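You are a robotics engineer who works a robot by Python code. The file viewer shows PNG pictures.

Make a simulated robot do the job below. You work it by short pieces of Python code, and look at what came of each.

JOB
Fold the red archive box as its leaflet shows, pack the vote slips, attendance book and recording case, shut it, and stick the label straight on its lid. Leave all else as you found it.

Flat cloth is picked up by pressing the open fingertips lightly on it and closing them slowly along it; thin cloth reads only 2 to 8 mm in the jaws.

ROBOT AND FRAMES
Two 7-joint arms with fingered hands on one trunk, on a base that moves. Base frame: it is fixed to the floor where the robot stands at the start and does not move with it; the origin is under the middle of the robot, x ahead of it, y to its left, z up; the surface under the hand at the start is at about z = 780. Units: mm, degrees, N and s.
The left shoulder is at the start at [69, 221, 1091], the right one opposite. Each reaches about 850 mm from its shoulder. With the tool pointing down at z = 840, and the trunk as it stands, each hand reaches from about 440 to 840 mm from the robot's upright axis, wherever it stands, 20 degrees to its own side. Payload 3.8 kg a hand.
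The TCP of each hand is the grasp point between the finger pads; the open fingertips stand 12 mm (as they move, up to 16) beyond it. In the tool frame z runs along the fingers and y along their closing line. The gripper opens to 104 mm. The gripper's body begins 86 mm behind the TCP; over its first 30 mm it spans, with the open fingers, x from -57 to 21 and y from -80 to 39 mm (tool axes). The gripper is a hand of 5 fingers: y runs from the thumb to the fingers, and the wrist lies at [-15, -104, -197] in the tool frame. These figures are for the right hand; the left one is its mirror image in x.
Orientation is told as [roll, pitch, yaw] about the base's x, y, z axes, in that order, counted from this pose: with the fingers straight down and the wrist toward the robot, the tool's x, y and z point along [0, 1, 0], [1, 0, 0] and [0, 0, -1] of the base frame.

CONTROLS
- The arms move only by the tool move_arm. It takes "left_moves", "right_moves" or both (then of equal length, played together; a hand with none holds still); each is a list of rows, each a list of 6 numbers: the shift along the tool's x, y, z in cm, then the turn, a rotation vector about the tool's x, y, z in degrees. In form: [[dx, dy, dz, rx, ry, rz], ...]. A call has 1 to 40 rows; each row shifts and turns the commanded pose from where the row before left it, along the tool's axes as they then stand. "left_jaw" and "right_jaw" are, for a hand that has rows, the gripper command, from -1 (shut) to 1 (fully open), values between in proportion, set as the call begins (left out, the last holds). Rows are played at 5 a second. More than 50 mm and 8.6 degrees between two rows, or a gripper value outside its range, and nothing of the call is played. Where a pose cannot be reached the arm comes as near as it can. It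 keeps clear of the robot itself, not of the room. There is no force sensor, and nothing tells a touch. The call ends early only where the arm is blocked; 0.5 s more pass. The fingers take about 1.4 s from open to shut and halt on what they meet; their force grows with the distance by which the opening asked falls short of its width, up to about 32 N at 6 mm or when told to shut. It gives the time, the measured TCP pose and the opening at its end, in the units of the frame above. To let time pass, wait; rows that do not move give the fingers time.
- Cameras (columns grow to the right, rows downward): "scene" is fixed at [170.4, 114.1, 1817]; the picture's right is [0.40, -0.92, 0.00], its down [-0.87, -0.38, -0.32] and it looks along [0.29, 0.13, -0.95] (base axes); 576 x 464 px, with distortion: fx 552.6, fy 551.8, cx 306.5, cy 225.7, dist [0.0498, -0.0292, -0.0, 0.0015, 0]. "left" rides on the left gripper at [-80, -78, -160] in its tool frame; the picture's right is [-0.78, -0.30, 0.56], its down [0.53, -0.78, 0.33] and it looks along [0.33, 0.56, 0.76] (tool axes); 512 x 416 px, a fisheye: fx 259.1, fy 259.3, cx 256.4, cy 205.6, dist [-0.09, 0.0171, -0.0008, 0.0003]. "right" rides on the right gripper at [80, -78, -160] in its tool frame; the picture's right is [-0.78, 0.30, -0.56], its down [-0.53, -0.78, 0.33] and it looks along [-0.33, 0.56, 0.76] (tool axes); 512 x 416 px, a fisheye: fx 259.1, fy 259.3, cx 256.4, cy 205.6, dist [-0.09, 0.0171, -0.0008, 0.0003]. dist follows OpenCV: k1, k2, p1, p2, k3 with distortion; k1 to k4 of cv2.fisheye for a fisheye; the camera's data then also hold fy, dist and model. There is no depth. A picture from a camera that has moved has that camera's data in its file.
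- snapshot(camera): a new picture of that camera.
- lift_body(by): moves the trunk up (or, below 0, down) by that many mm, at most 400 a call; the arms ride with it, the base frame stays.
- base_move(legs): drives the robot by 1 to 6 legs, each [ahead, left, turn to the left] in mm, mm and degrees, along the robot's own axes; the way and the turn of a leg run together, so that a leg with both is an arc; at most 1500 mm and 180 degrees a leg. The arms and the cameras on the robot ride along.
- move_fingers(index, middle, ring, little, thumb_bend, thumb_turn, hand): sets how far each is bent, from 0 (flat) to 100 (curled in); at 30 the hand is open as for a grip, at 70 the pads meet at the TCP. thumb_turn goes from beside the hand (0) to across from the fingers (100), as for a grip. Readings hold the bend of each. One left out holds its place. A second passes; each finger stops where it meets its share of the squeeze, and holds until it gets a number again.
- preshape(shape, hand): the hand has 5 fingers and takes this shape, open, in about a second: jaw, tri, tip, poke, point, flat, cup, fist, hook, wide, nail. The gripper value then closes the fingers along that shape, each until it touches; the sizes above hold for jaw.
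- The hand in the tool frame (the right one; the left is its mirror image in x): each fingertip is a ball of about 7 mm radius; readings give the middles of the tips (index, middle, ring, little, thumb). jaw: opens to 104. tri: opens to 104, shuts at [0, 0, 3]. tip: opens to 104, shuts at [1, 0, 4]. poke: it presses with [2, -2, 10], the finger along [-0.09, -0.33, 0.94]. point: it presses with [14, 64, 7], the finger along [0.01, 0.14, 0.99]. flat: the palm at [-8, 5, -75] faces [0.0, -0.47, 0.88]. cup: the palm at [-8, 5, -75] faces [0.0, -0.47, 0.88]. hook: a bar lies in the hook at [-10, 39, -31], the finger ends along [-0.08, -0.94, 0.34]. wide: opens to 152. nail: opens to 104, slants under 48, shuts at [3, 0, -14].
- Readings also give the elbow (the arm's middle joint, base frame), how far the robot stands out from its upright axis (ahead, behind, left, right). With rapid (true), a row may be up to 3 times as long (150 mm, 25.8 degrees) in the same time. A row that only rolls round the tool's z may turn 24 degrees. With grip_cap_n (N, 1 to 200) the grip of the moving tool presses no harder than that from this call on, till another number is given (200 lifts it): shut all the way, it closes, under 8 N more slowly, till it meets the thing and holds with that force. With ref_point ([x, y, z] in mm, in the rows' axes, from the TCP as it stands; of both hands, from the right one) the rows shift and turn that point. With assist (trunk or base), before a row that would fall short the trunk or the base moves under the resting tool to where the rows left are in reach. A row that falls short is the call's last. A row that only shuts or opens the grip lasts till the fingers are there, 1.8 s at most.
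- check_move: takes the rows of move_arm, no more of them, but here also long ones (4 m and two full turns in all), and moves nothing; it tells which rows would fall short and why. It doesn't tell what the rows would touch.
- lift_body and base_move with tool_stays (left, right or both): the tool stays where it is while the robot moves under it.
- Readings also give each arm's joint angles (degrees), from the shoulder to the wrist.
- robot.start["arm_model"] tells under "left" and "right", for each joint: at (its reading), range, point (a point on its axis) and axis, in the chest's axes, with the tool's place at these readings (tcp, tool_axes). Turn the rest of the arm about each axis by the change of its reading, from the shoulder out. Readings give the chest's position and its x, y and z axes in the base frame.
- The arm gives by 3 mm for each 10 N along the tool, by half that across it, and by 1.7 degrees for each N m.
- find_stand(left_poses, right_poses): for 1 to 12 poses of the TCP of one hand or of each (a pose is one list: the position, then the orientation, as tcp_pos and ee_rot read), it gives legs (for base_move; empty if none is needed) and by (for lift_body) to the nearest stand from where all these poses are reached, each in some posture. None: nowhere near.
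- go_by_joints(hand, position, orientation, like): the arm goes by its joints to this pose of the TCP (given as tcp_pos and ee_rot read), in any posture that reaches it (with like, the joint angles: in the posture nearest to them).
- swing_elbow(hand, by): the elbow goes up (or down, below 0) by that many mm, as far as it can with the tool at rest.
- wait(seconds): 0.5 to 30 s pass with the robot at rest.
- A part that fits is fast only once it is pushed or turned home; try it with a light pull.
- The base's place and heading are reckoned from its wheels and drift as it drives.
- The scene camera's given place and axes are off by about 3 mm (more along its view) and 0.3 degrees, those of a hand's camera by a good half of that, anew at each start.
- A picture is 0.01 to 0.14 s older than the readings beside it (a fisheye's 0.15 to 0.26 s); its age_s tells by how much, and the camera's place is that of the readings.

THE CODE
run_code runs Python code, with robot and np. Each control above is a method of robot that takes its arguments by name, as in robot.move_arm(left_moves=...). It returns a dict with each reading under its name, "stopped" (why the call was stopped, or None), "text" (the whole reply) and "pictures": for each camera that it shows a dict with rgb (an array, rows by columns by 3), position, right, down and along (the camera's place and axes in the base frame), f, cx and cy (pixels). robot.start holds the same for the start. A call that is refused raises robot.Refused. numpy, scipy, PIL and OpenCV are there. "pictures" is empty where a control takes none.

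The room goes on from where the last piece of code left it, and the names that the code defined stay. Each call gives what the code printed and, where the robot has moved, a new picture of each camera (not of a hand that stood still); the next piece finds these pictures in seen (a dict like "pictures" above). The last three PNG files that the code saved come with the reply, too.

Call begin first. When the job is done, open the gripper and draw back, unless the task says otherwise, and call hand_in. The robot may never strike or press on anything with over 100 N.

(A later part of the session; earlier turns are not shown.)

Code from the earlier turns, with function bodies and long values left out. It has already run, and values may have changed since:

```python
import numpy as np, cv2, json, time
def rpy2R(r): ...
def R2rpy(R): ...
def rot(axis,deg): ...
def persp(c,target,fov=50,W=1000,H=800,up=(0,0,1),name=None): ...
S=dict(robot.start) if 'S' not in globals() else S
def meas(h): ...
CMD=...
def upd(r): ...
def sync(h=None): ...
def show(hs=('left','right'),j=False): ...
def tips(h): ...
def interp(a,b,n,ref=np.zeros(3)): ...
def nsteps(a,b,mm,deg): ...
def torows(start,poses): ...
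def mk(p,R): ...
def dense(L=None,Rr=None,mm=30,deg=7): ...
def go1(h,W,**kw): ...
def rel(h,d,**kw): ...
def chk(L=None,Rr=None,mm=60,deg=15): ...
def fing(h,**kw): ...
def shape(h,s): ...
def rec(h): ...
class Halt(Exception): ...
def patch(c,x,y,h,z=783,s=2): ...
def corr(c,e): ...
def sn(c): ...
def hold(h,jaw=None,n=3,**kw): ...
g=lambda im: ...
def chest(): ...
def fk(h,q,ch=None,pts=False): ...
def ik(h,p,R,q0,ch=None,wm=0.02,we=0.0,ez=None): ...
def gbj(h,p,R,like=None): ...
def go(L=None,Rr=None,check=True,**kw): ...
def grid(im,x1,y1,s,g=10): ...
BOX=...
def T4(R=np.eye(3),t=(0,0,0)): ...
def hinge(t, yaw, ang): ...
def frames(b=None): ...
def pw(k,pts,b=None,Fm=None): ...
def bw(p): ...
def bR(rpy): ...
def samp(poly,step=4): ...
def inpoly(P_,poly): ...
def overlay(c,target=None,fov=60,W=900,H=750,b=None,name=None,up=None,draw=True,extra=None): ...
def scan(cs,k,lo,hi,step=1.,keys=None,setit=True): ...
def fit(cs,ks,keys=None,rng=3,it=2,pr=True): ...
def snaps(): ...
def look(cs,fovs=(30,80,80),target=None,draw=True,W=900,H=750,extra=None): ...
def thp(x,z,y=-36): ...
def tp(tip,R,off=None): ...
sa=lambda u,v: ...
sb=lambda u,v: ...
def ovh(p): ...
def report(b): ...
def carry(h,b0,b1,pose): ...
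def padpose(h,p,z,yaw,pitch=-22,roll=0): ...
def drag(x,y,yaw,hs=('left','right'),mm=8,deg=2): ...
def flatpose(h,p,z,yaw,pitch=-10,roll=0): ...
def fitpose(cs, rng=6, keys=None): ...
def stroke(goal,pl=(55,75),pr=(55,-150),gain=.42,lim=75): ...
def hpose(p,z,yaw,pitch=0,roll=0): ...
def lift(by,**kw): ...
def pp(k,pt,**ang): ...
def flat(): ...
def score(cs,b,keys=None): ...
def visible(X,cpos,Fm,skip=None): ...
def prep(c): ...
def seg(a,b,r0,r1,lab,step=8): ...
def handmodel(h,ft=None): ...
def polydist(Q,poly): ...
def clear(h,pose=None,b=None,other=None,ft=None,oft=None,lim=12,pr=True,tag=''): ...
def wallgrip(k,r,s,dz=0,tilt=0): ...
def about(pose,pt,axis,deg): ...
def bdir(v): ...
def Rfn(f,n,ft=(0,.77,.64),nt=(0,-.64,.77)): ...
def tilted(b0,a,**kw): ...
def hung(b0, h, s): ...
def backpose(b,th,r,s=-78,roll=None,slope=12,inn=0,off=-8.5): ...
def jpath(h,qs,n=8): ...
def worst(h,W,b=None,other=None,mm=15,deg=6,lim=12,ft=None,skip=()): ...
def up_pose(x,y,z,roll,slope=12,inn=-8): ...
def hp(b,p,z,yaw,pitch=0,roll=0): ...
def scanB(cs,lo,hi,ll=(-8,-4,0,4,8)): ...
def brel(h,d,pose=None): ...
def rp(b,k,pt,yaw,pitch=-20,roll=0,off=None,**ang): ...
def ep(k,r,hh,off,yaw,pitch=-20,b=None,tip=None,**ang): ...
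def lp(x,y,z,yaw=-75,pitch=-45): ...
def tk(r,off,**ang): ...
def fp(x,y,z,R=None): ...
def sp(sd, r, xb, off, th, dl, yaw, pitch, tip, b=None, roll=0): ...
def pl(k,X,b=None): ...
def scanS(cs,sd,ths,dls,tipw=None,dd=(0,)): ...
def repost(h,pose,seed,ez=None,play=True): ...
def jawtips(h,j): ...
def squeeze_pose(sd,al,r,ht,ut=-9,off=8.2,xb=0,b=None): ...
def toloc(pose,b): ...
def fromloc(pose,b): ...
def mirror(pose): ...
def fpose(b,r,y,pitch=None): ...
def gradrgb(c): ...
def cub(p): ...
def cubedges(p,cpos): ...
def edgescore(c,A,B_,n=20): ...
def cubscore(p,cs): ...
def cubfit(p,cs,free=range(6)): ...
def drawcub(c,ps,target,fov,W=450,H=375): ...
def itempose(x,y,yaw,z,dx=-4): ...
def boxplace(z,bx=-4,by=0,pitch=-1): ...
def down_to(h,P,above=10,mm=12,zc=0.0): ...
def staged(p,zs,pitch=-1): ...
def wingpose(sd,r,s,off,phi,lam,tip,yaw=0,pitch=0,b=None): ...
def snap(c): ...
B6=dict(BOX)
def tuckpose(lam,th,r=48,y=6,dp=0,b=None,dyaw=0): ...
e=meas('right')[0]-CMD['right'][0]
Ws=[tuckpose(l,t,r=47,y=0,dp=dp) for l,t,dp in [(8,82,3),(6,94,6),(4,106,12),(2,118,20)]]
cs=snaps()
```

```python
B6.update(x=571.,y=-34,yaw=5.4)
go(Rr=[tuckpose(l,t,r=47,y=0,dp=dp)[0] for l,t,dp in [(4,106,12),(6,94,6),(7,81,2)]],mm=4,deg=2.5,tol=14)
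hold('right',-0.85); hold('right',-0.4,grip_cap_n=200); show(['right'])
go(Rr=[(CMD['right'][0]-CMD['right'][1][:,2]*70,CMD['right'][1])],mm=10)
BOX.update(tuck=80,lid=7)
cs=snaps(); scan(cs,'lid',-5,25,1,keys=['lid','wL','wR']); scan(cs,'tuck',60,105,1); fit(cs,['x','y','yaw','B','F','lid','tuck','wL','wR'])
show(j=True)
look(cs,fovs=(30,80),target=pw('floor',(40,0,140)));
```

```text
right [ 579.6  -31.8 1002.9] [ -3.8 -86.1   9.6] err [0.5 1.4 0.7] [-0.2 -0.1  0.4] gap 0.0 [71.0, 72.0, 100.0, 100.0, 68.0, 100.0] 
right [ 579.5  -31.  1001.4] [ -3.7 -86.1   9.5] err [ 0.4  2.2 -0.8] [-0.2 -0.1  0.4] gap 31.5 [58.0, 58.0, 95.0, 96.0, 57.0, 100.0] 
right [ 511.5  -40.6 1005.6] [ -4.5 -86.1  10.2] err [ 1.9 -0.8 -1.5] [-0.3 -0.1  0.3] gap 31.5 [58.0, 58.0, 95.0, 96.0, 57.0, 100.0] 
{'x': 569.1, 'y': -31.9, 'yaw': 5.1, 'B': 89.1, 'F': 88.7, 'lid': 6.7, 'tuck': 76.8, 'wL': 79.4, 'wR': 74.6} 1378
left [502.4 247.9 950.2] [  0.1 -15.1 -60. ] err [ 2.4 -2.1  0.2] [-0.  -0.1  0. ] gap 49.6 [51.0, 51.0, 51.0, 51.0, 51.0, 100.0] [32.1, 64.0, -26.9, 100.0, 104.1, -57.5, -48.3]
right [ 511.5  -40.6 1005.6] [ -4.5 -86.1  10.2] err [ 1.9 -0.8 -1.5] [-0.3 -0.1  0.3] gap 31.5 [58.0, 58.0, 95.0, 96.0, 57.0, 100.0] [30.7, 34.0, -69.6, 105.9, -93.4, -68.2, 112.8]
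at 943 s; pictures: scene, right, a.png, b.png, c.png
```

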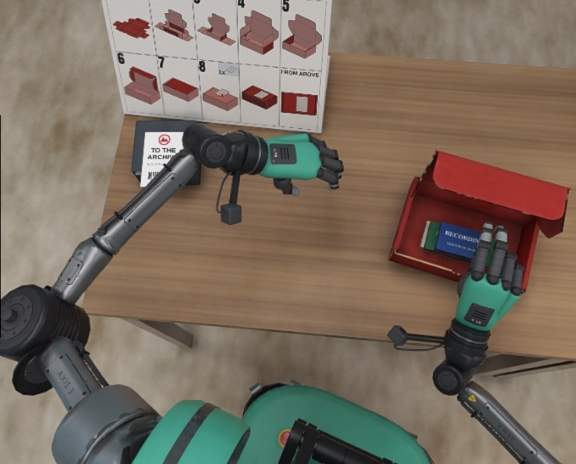

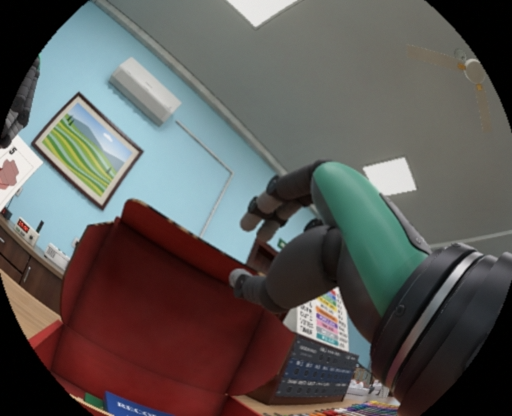

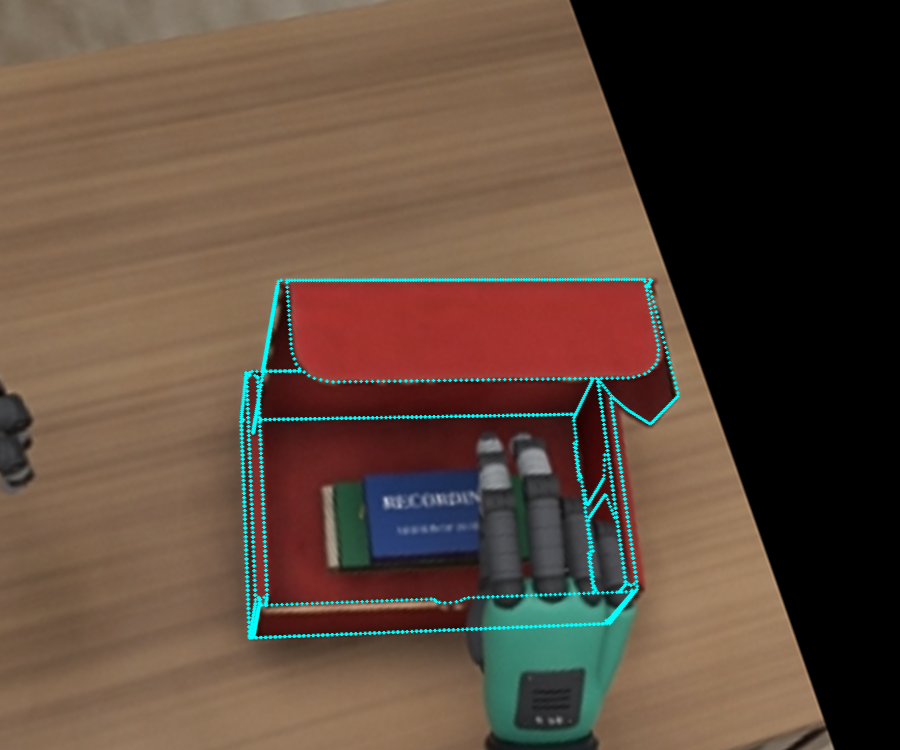

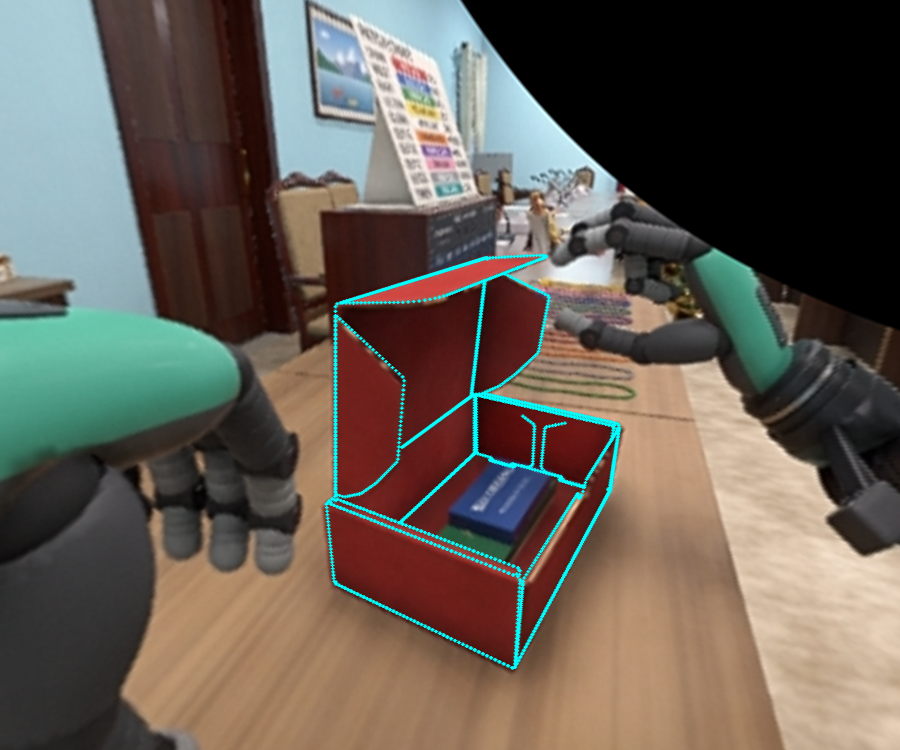

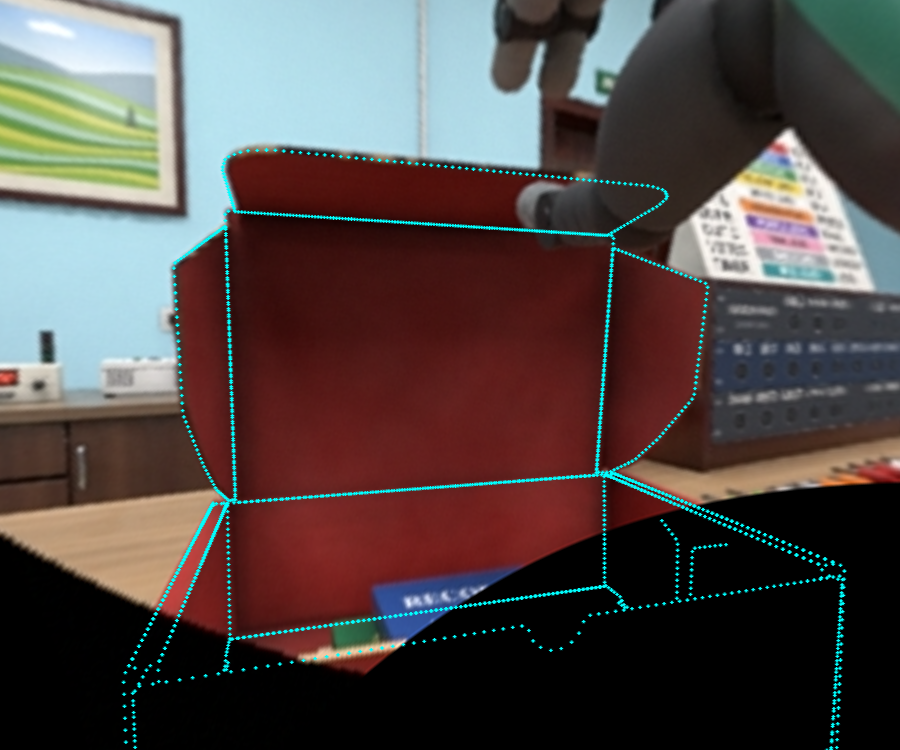

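```python
go(Rr=[mk((500,-45,1060),[0,-60,5]),mk((500,-50,1070),[0,-25,5])],mm=20,deg=6); shape('right','point'); show(j=True)
print(np.array(S['right_fingertips'])); IRt=np.array(S['right_fingertips'][0])
cs=snaps(); fit(cs,['x','y','yaw','B','lid','tuck','wL','wR'])
for c in cs: print(scan([c],'F',80,92,.5,keys=['F'],setit=False))
BOX['F']=86; B7=dict(BOX)
def bstate(lam,th,b=None):
    b=dict(b or B7); b['lid']=90+lam-b['B']; b['tuck']=th; return b
def tpush(lam,th,r=32,y=-10,off=-8.2,pitch=-22,b=None,yaw=8):
    b=bstate(lam,th,b); X=pw('tuck',(r,y,off),b); R=rpy2R([0,pitch,b['yaw']+yaw]); return (X-R@IRt,R),b
def lidpress(lam,s=58,y=15,off=-8.2,b=None,yaw=-85,j=-0.05,roll=0):
    b=bstate(lam,90,b); ft=jawtips('left',j); R=rot(frames(b)['floor'][:3,1],roll)@rpy2R([0,0,b['yaw']+yaw]); mid=(ft[0]+ft[4])/2
    X=pw('lid',(s,y,off),b); return (X-R@mid,R),b
q=np.array(S['right_joint angles']); ql=np.array([60,15,-57,66,68,-62,-33.])
for lam,th in [(6,77),(8,86),(20,87),(32,87),(42,87),(50,97),(58,105),(70,105)]:
    P_,b=tpush(lam,th); q,e,m=ik('right',*P_,q); print((lam,th),P_[0].round(),q.round(),round(e,1))
    if lam>=42:
        L_,_=lidpress(lam,roll=10); ql,e,m=ik('left',*L_,ql); print('   L',L_[0].round(),ql.round(),round(e,1)); clear('left',L_,b,other=P_,lim=25); clear('right',P_,b,other=L_,lim=20)
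    else: clear('right',P_,b,lim=20)
```

```text
right [ 500.8  -49.8 1068.2] [ -0.4 -25.    5.3] err [ 0.8  0.2 -1.8] [-0.4 -0.   0.1] gap 31.4 [58.0, 58.0, 95.0, 96.0, 57.0, 100.0] 
left [502.5 248.  950.1] [  0.1 -15.1 -60. ] err [ 2.5 -2.   0.1] [-0.  -0.1  0. ] gap 49.6 [51.0, 51.0, 51.0, 51.0, 51.0, 100.0] [32.2, 64.1, -26.8, 100.1, 104.1, -57.5, -48.2]
right [ 500.8  -50.1 1068.2] [ -0.4 -25.1   5.3] err [ 0.8 -0.1 -1.8] [-0.4 -0.1  0.1] gap 0.2 [28.0, 97.0, 96.0, 96.0, 96.0, 59.0] [47.1, 26.6, -44.5, 129.2, 6.2, -93.2, 48.3]
[[ 14.2  64.3  -0.7]
 [-10.2  -7.6 -52.3]
 [-25.  -11.  -57.4]
 [-36.4 -11.6 -60.5]
 [ 18.   33.9 -27.3]]
{'x': 569.2, 'y': -31.9, 'yaw': 5.3, 'B': 89.1, 'lid': 6.7, 'tuck': 76.0, 'wL': 78.7, 'wR': 75.7} 1572
(np.float64(84.0), np.float64(61.90025727945735))
(np.float64(88.0), np.float64(59.45970927605885))
(np.float64(84.5), np.float64(89.59308919127622))
(6, 77) [546. -67. 988.] [ 45.  37. -48. 119.  16. -70.  47.] 0.0
 r tuck:indextip 0,thumbtip 9,index 11
(8, 86) [539. -67. 981.] [ 55.  44. -60. 120.  18. -67.  57.] 0.0
 r tuck:indextip 0,index 12,thumbtip 15
(20, 87) [509. -70. 966.] [ 51.  47. -61. 126.  14. -68.  60.] 0.0
 r tuck:indextip 0,index 13
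(32, 87) [482. -72. 946.] [ 41.  47. -57. 130.   8. -68.  59.] 0.0
 r tuck:indextip 0,index 13
(42, 87) [463. -74. 925.] [ 30.  45. -51. 131.   2. -67.  56.] 0.0
   L [615. -13. 905.] [ 83.  -6. -61.  11.  96. -75. -67.] 5.6
 l lid:indextip -1,thumbtip 0,index 8
 r tuck:indextip 0,index 12
(50, 97) [455. -75. 902.] [ 21.  43. -47. 131.  -3. -65.  53.] 0.0
   L [609. -13. 900.] [ 82.  -7. -58.  11.  92. -76. -67.] 2.4
 l lid:indextip -1,thumbtip 0,middletip 8
 r tuck:indextip 0,index 11
(58, 105) [450. -75. 879.] [ 15.  40. -44. 129.  -6. -61.  51.] 0.0
   L [603. -14. 894.] [ 80.  -5. -59.  16.  92. -76. -65.] 0.1
 l lid:indextip -1,thumbtip 0,middletip 5
 r lid:index 19 | tuck:indextip 0,index 8
(70, 105) [443. -76. 848.] [ 10.  38. -43. 126. -11. -57.  51.] 0.0
   L [596. -15. 883.] [ 77.  -0. -62.  25.  94. -74. -61.] 0.0
 l B:ringtip 23 | lid:indextip -1,thumbtip 0,middletip 2
 r F:indextip 14 | lid:index 15 | tuck:indextip 0,index 6
at 947 s; pictures: scene, right
```

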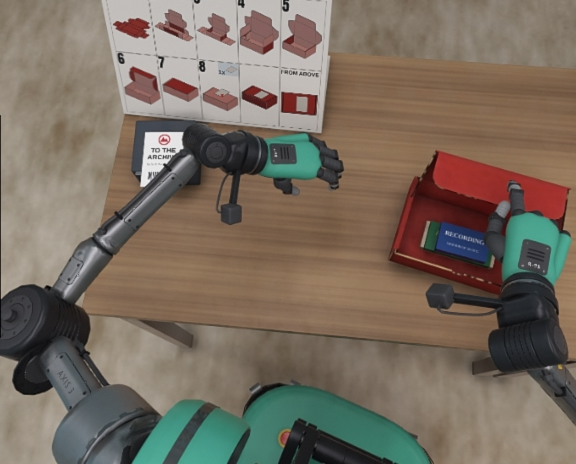

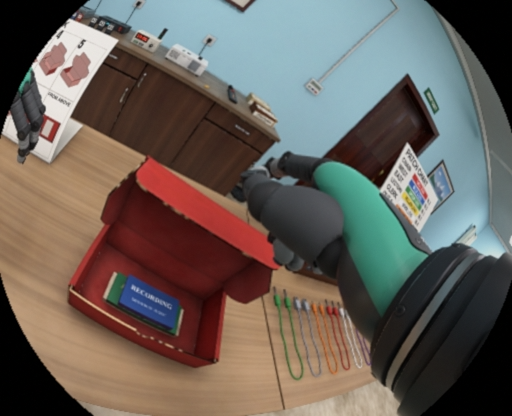

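```python
BOX['F']=85; B7=dict(BOX)
ftl=jawtips('left',-0.6)
def lidpress(lam,s=58,y=22,off=-8.2,b=None,yaw=-68,j=-0.6,pitch=0):
    b=bstate(lam,90,b); ft=jawtips('left',j); R=rpy2R([0,pitch,b['yaw']+yaw]); M=frames(b)['lid']; n=M[:3,2]
    mid=(ft[0]+ft[4])/2; X=pw('lid',(s,y,off),b); P=X-R@mid
    hgt=((P+ft@R.T-M[:3,3])@n).max(); P=P+n*(off-hgt); return (P,R),b
ql=np.array([60,15,-57,66,68,-62,-33.])
for lam,th in [(42,87),(50,97),(58,105),(70,105),(80,90),(90,90)]:
    P_,b=tpush(min(lam,70),th); b=bstate(lam,th); L_,_=lidpress(lam); ql,e,m=ik('left',*L_,ql); print(lam,'L',L_[0].round(),ql.round(),round(e,1)); clear('left',L_,b,other=P_,lim=20,ft=ftl)
```

```text
42 L [616.  -5. 907.] [ 71.  15. -64.  59.  78. -61. -29.] 0.0
 l lid:thumbtip 0,indextip 5,thumb 5
50 L [609.  -5. 902.] [ 72.  17. -66.  61.  79. -59. -28.] 0.0
 l lid:thumbtip 0,indextip 4,thumb 8
58 L [603.  -6. 896.] [ 71.  18. -66.  63.  78. -59. -27.] 0.0
 l lid:thumbtip 0,indextip 3,middletip 11
70 L [595.  -7. 885.] [ 69.  18. -66.  65.  77. -58. -26.] 0.0
 l lid:thumbtip 0,indextip 2,middletip 7
80 L [591.  -7. 875.] [ 68.  19. -66.  66.  76. -57. -26.] 0.0
 l lid:indextip 0,thumbtip 0,middletip 3
90 L [589.  -7. 866.] [ 66.  19. -66.  66.  75. -57. -26.] 0.0
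 l B:ringtip 18,littletip 19,ring 19 | lid:indextip 0,middletip 0,thumbtip 1
at 947 s; pictures: none, as the robot has not moved
```

```python
A0=tpush(6,76,off=-35)[0]; A1=tpush(6,76,off=-11)[0]
worst('right',[A0,A1],lim=15)
go(Rr=[A0],mm=20); go(Rr=[A1],mm=8)
go(Rr=[tpush(l,t)[0] for l,t in [(7,88),(14,90),(22,90),(31,90)]],mm=4,deg=2)
BOX.update(bstate(31,88))
def fitlid(cs,lo=-12,hi=12,ks=('x','y','yaw','B','lid','tuck','wL','wR')):
    scan(cs,'lid',BOX['lid']+lo,BOX['lid']+hi,1,keys=['lid','wL','wR']); scan(cs,'tuck',BOX['tuck']-20,BOX['tuck']+20,1); fit(cs,list(ks))
cs=snaps(); fitlid(cs); print(pl('tuck',tips('right')[0]))
look(cs,fovs=(30,80),target=pw('floor',(20,0,120)));
```

```text
right 8 steps; nearest: {'tuck': (3, 'indextip', 7)}
right [ 550.9  -64.8 1015.8] [ -0.3 -22.1  13.6] err [1.1 1.4 0.7] [-0.2 -0.2  0.2] gap 0.2 [29.0, 100.0, 100.0, 100.0, 98.0, 88.0] 
right [547.7 -65.6 991.2] [ -0.3 -22.1  13.6] err [ 1.2  0.9 -0.1] [-0.2 -0.2  0.2] gap 0.2 [29.0, 100.0, 100.0, 100.0, 98.0, 88.0] 
right [484.5 -71.3 947.7] [ -0.2 -22.2  13.6] err [-0.   1.   1.5] [-0.1 -0.2  0.2] gap 96.1 [29.0, 100.0, 100.0, 100.0, 98.0, 88.0] 
{'x': 567.5, 'y': -31.2, 'yaw': 5.3, 'B': 89.8, 'lid': 18.8, 'tuck': 100.7, 'wL': 78.3, 'wR': 80.8} 1475
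[ 64.2 -10.5  -9.5]
at 955 s; pictures: scene, right, a.png, b.png, c.png
```

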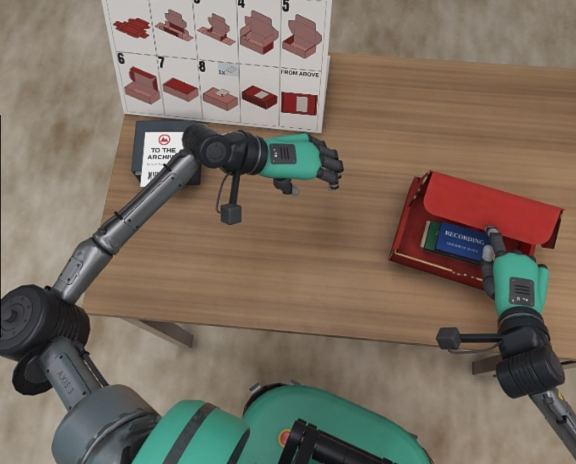

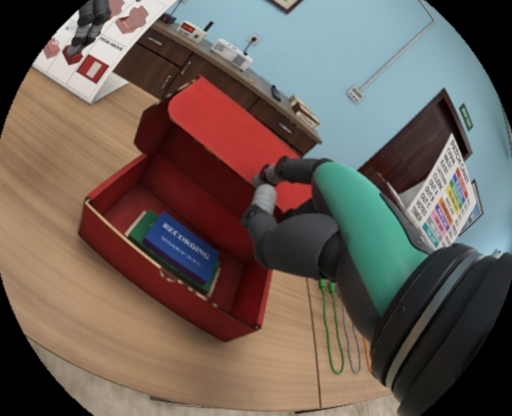

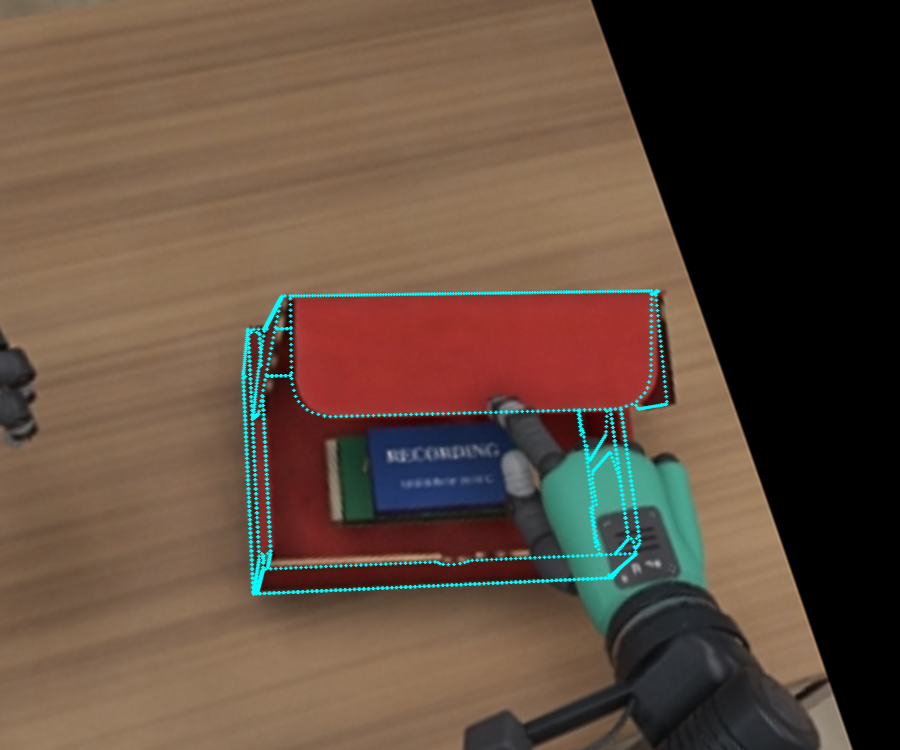

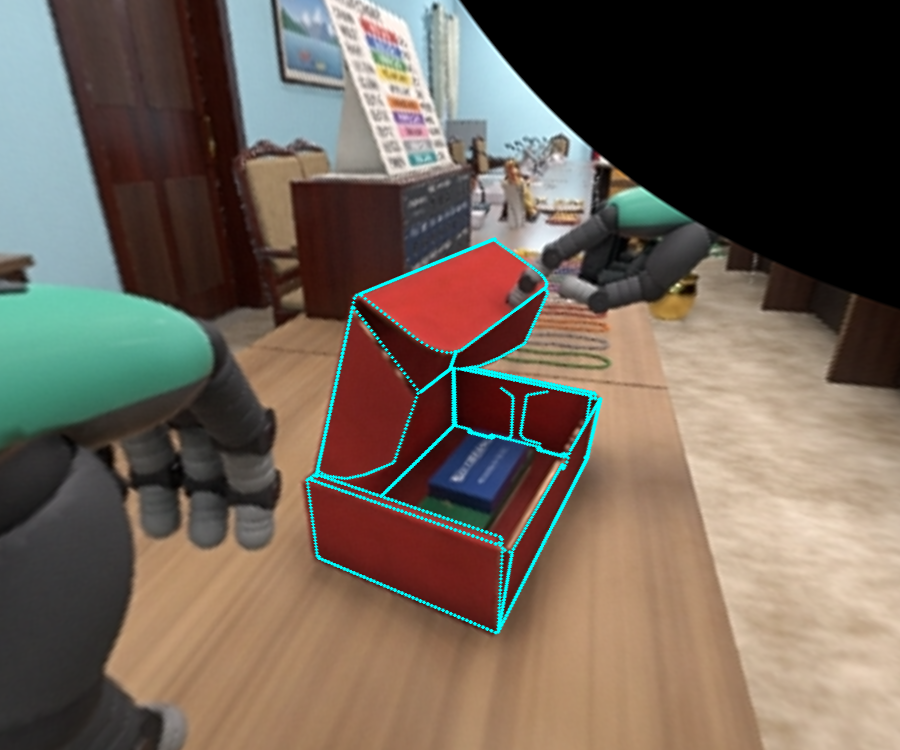

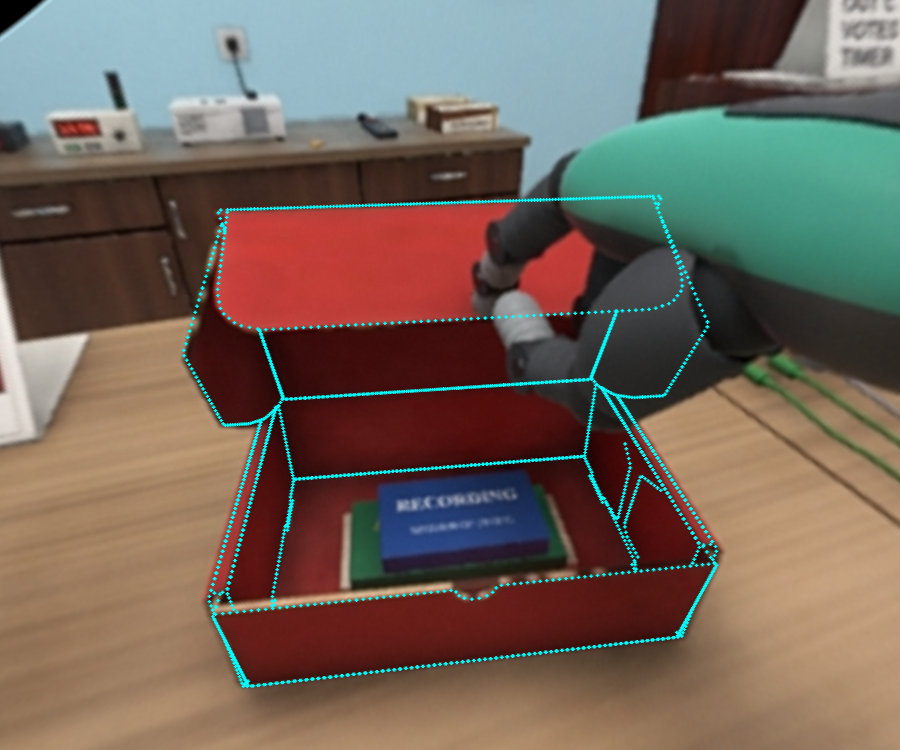

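```python
go(Rr=[tpush(l,t,r=r_)[0] for l,t,r_ in [(17,92,58),(10,80,56)]]+[tpush(8,76,r=56,off=-45)[0]],mm=6,deg=2)
go(Rr=[mk((500,-120,1060),[0,-20,20])],mm=20)
BOX.update(bstate(10,77)); cs=snaps(); fitlid(cs); B7=dict(BOX)
def forkpose(sd,phi,r=46,s=94,b=None,lam=None,extra=0,dgap=0):
    b=dict(b or B7); h='left' if sd=='L' else 'right'; g=1 if sd=='L' else -1
    if lam is not None: b['lid']=90+lam-b['B']
    b['w'+sd]=phi; M=frames(b)['lid']; a=np.radians(phi)
    n=r*np.sin(a)-8.2*np.cos(a); u=-r*np.cos(a)-8.2*np.sin(a)-extra; gap=n+9+dgap; j=(gap-15)/104*2-1; ft=jawtips(h,j)
    zt=-g*M[:3,1]; yt=-M[:3,2]; R=np.c_[np.cross(yt,zt),yt,zt]
    X=pw('lid',(s,g*(107-u),n+dgap/2),b); return (X-R@ft[4],R),j,b,ft
for sd,h in (('L','left'),('R','right')):
    q=np.array([30,40,-30,100,60,-60,20.])
    for phi,ex,dg in [(80,40,10),(80,0,6),(100,0,2),(120,0,0),(134,0,0)]:
        P_,j,b,ft=forkpose(sd,phi,extra=ex,dgap=dg); q,e,m=ik(h,*P_,q); print(sd,phi,P_[0].round(),R2rpy(P_[1]).round(),round(j,2),q.round(),round(e,1),fk(h,q,pts=True)[3].round()); clear(h,P_,b,ft=ft,lim=15,other=mk((0,0,2000),[0,0,0]))
```

```text
right [ 522.3  -67.2 1025.1] [ -0.2 -21.9  13.6] err [ 1.6  1.7 -0.8] [-0.2  0.1  0.2] gap 0.0 [29.0, 100.0, 100.0, 100.0, 98.0, 88.0] 
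right [ 498.7 -118.2 1058.3] [ -0.3 -20.   20.3] err [-1.3  1.8 -1.7] [-0.3 -0.1  0.2] gap 0.0 [29.0, 100.0, 100.0, 100.0, 98.0, 88.0] 
{'x': 567.5, 'y': -33.3, 'yaw': 5.1, 'B': 89.1, 'lid': 7.3, 'tuck': 78.4, 'wL': 77.8, 'wR': 80.1} 1600
L 80 [602. 136. 945.] [-90.  -6.   5.] -0.08 [ 24.  15.  -2.  71. 109. -52.  -8.] 0.0 [155. 296. 945.]
 l 
L 80 [605.  96. 945.] [-90.  -6.   5.] -0.16 [ 24.  11.  -3.  72. 105. -49.  -7.] 0.0 [158. 274. 940.]
 l lid:indextip 11,middletip 11,ringtip 15 | wL:thumbtip -1,indextip 11,middletip 11
L 100 [605.  80. 945.] [-90.  -6.   5.] -0.18 [ 24.  10.  -5.  73. 106. -46.  -7.] 0.0 [158. 271. 939.]
 l lid:indextip 2,middletip 2,ringtip 3 | wL:thumbtip 0,indextip 2,middletip 2
L 120 [608.  64. 945.] [-90.  -6.   5.] -0.27 [ 25.  10.  -7.  72. 106. -44.  -7.] 0.0 [161. 267. 940.]
 l lid:indextip 1,middletip 1,littletip 2 | wL:thumbtip 0,littletip 2,index 8
L 134 [612.  55. 945.] [-90.  -6.   5.] -0.37 [ 26.   9.  -8.  72. 106. -43.  -8.] 0.0 [165. 264. 942.]
 l lid:indextip 1,middletip 1,littletip 2 | wL:thumbtip 0,littletip 6,little 9
R 80 [ 631. -194.  945.] [90. -6.  5.] -0.08 [ 47.  15.   8.  34. 103. -77. -18.] 0.0 [ 248. -302. 1014.]
 r 
R 80 [ 628. -154.  945.] [90. -6.  5.] -0.16 [ 42.  12.   5.  44. 104. -72. -15.] 0.0 [ 231. -287.  992.]
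 r lid:indextip 11,middletip 11,ringtip 15 | wR:thumbtip -1,indextip 11,middletip 11
R 100 [ 625. -138.  945.] [90. -6.  5.] -0.18 [ 40.  12.   3.  48. 104. -69. -14.] 0.0 [ 224. -283.  984.]
 r lid:indextip 2,middletip 2,ringtip 3 | wR:thumbtip 0,indextip 2,middletip 2
R 120 [ 625. -122.  945.] [90. -6.  5.] -0.27 [ 39.  11.   1.  49. 105. -67. -13.] 0.0 [ 221. -278.  981.]
 r lid:indextip 1,middletip 1,littletip 2 | wR:thumbtip 0,littletip 2,index 8
R 134 [ 627. -112.  945.] [90. -6.  5.] -0.37 [ 39.  10.   0.  50. 105. -66. -13.] 0.0 [ 222. -274.  980.]
 r lid:indextip 1,middletip 1,littletip 2 | wR:thumbtip 0,littletip 6,little 9
at 960 s; pictures: scene, right
```

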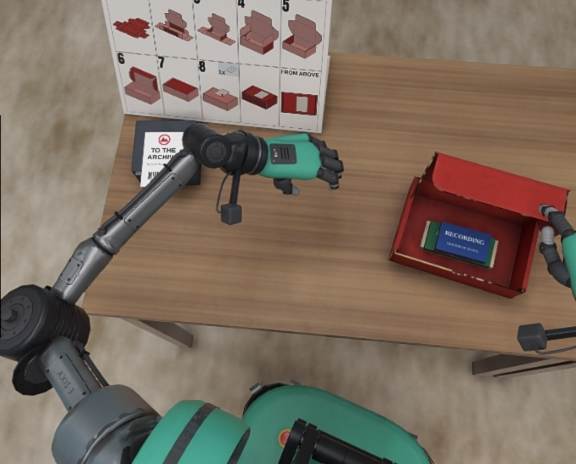

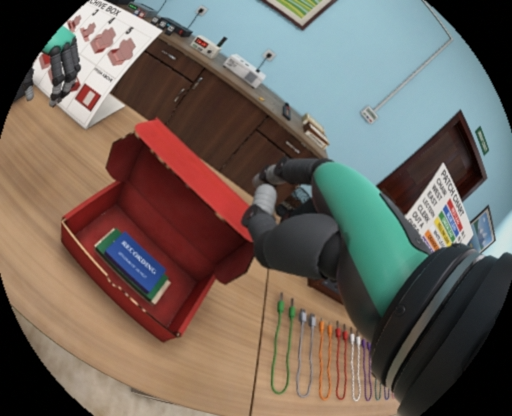

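```python
go(Rr=[mk((520,-250,1020),[30,-10,15])],mm=25); shape('right','jaw'); hold('right',-0.05)
PL0=forkpose('L',79,extra=60,dgap=10); PR0=forkpose('R',79,extra=60,dgap=10)
worst('left',[PL0[0]],lim=40); worst('right',[PR0[0]],lim=40)
chk(L=[PL0[0]]); chk(Rr=[PR0[0]]);
```

```text
right [ 521.2 -249.8 1023.2] [ 30.  -10.2  15.3] err [1.2 0.2 3.2] [ 0.1 -0.2  0.3] gap 0.0 [29.0, 100.0, 100.0, 100.0, 98.0, 88.0] 
left 17 steps; nearest: {}
right 10 steps; nearest: {}
7 every row is in reach
left fingertips at the last pose, as now bent (base frame): [[633.0, 153.0, 957.0], [635.0, 153.0, 940.0], [637.0, 158.0, 924.0], [639.0, 170.0, 909.0], [569.0, 149.0, 944.0]]
4 every row is in reach
right fingertips at the last pose, as now bent (base frame): [[664.0, -207.0, 955.0], [667.0, -207.0, 938.0], [669.0, -211.0, 923.0], [674.0, -223.0, 907.0], [603.0, -214.0, 942.0]]
at 965 s; pictures: scene, right
```

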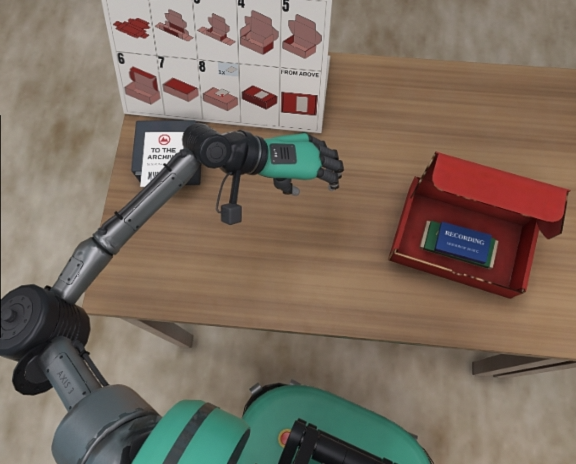

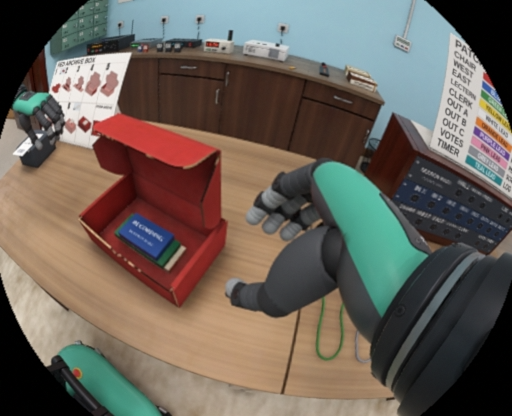

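```python
go(L=[PL0[0]],lj=float(PL0[1]),mm=25); go(Rr=[PR0[0]],rj=float(PR0[1]),mm=25); show(j=True)
cs=snaps(); b0=dict(BOX); BH={}
for c,h in zip(cs,('scene','left','right')):
    fit([c],['x','y','yaw','lid']); BH[h]=dict(BOX); BOX.update(b0)
look(cs,fovs=(35,80),target=pw('floor',(40,0,130)));
```

```text
left [602.5 154.9 947.1] [-90.1  -6.5   5.3] err [ 2.5 -1.8  2.1] [-0.1 -0.1  0.2] gap 48.1 [52.0, 51.0, 51.0, 52.0, 51.0, 100.0] 
right [ 636.  -212.9  941.9] [89.8 -6.6  5.2] err [ 2.7  1.6 -3.1] [-0.2 -0.2  0. ] gap 47.8 [51.0, 52.0, 52.0, 52.0, 51.0, 100.0] 
left [602.8 155.4 947.9] [-89.8  -6.6   5.3] err [ 2.8 -1.3  2.9] [ 0.2 -0.1  0.2] gap 48.1 [52.0, 51.0, 51.0, 52.0, 51.0, 100.0] [27.5, 31.2, -21.2, 70.5, 137.6, -42.1, -17.4]
right [ 636.  -212.9  941.9] [89.8 -6.6  5.2] err [ 2.7  1.6 -3.1] [-0.2 -0.2  0. ] gap 47.8 [51.0, 52.0, 52.0, 52.0, 51.0, 100.0] [55.1, 19.7, -3.8, 19.7, 114.4, -78.5, -25.1]
{'x': 567.6, 'y': -34.2, 'yaw': 5.4, 'lid': 7.4} 550
{'x': 569.1, 'y': -36.9, 'yaw': 5.2, 'lid': 6.8} 467
{'x': 570.8, 'y': -34.2, 'yaw': 4.5, 'lid': 8.8} 496
at 971 s; pictures: scene, right, left, a.png, b.png, c.png
```

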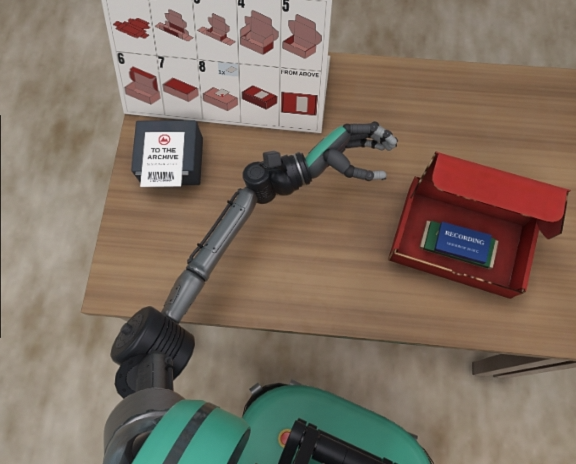

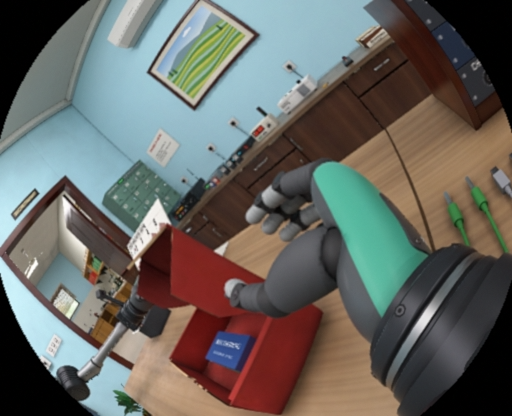

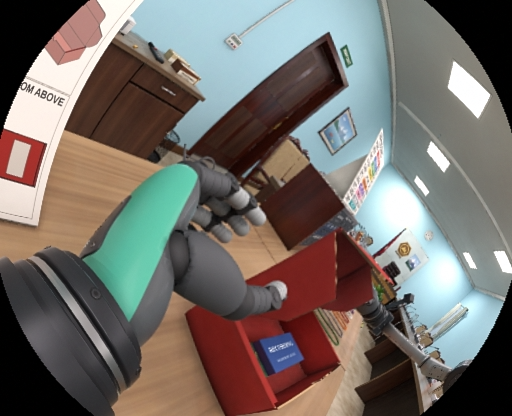

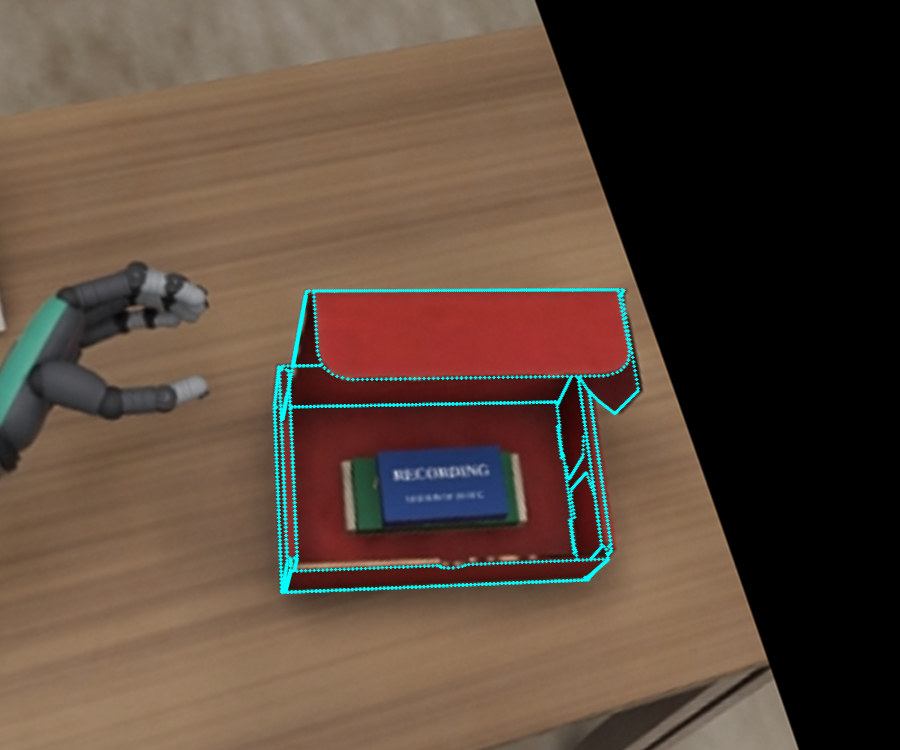

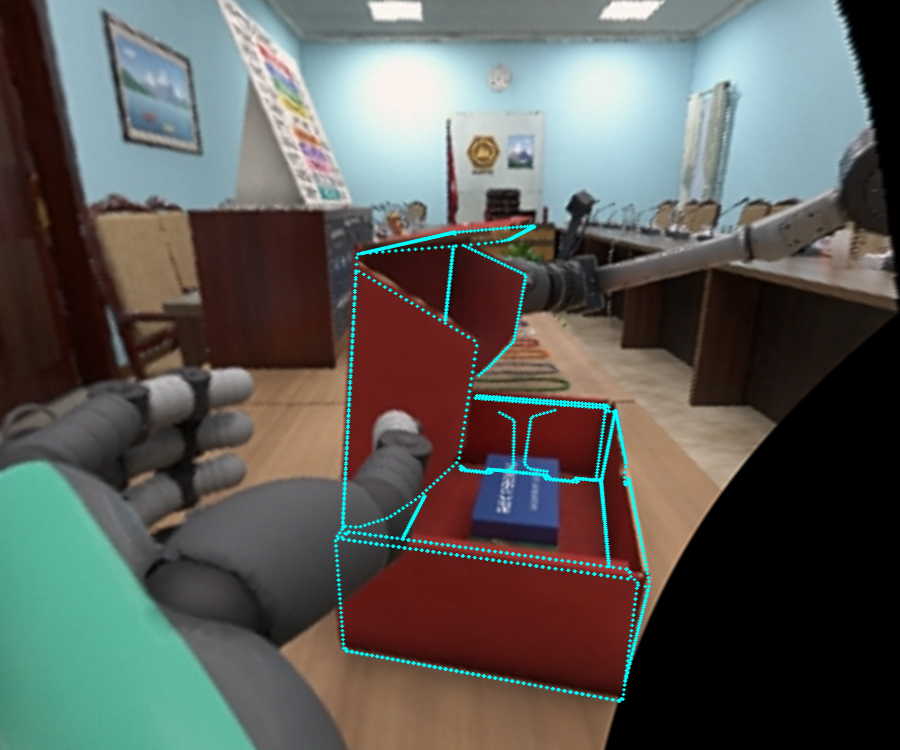

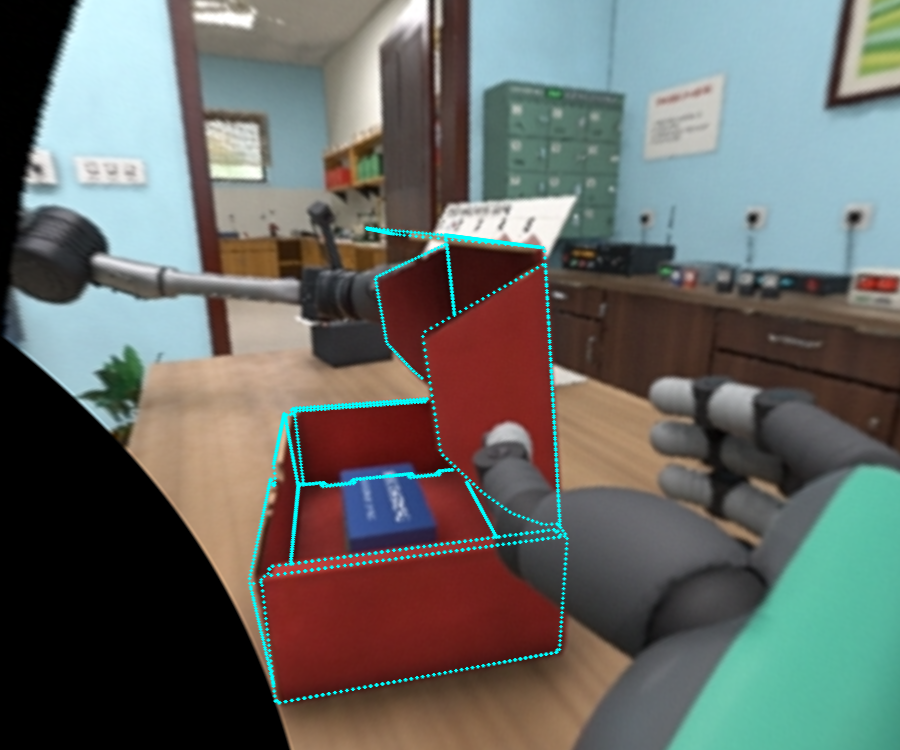

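```python
def forkstep(phi,extra=0,dgap=0,mm=5,phiR=None):
    a=forkpose('L',phi,b=BH['left'],extra=extra,dgap=dgap); c_=forkpose('R',phiR or phi,b=BH['right'],extra=extra,dgap=dgap)
    eL=np.array([-2,0,-1]); eR=np.array([-2,0,1.5])
    go(L=[(a[0][0]+eL,a[0][1])],Rr=[(c_[0][0]+eR,c_[0][1])],lj=float(a[1]),rj=float(c_[1]),mm=mm,check=False)
forkstep(79,extra=6,dgap=7,mm=12)
forkstep(100,dgap=4); forkstep(112,dgap=2); forkstep(121,dgap=0)
BOX.update(wL=120,wR=120)
cs=snaps()
for k in ('wL','wR'): print(k,[scan([c],k,95,145,1,setit=False) for c in cs]); scan(cs,k,100,140,1)
fit(cs,['x','y','yaw','B','lid','wL','wR']); print(pl('wL',tips('left')[4]),pl('wR',tips('right')[4]))
look(cs,fovs=(35,80),target=pw('floor',(40,0,150)));
```

```text
left [607.8  97.1 946.3] [-90.2  -6.    5.2] err [ 2.6 -2.4  2.1] [-0.2 -0.1  0. ] gap 44.6 [53.0, 53.0, 53.0, 53.0, 53.0, 100.0] 
right [ 627.4 -161.5  944.5] [89.8 -7.8  4.9] err [ 1.3  1.  -1.3] [-0.2  0.1  0.4] gap 44.7 [53.0, 53.0, 53.0, 53.0, 53.0, 100.0] 
left [607.3  75.2 946.2] [-90.1  -6.    5.2] err [ 1.6 -1.5  2.1] [-0.1 -0.1  0. ] gap 44.1 [53.0, 53.0, 53.0, 53.0, 54.0, 100.0] 
right [ 624.  -139.2  946.4] [89.8 -7.9  4.5] err [1.2 0.8 0.8] [-0.2 -0.  -0. ] gap 44.8 [53.0, 53.0, 53.0, 53.0, 52.0, 100.0] 
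left [609.6  64.2 946.2] [-90.1  -6.    5.2] err [ 2.6 -2.9  2.1] [-0.1 -0.1  0. ] gap 42.6 [54.0, 54.0, 54.0, 54.0, 53.0, 100.0] 
right [ 624.7 -130.7  946.4] [89.8 -7.9  4.5] err [ 2.2 -0.4  0.7] [-0.2 -0.  -0. ] gap 43.0 [54.0, 54.0, 54.0, 54.0, 53.0, 100.0] 
left [610.8  59.9 946.7] [-90.1  -6.    5.3] err [ 2.1 -0.3  2.5] [-0.1 -0.1  0.1] gap 26.9 [63.0, 62.0, 61.0, 62.0, 62.0, 100.0] 
right [ 624.2 -125.3  946.4] [89.8 -7.9  4.4] err [ 1.2 -2.1  0.6] [-0.2 -0.  -0.1] gap 32.9 [60.0, 59.0, 60.0, 61.0, 59.0, 100.0] 
wL [(np.float64(95.0), np.float64(13.567179607703356)), (np.float64(131.0), np.float64(47.38304826420144)), (np.float64(140.0), np.float64(10.194398698831677))]
wR [(np.float64(122.0), np.float64(6.812086633578398)), (np.float64(129.0), np.float64(12.335696694275798)), (np.float64(121.0), np.float64(81.383690876186))]
{'x': 570.6, 'y': -38.1, 'yaw': 4.3, 'B': 91.9, 'lid': 5.2, 'wL': 137.7, 'wR': 129.0} 1311
[ 26.7 -97.3 -10.5] [35.2 95.4 -7.5]
at 977 s; pictures: scene, right, left, a.png, b.png, c.png
```

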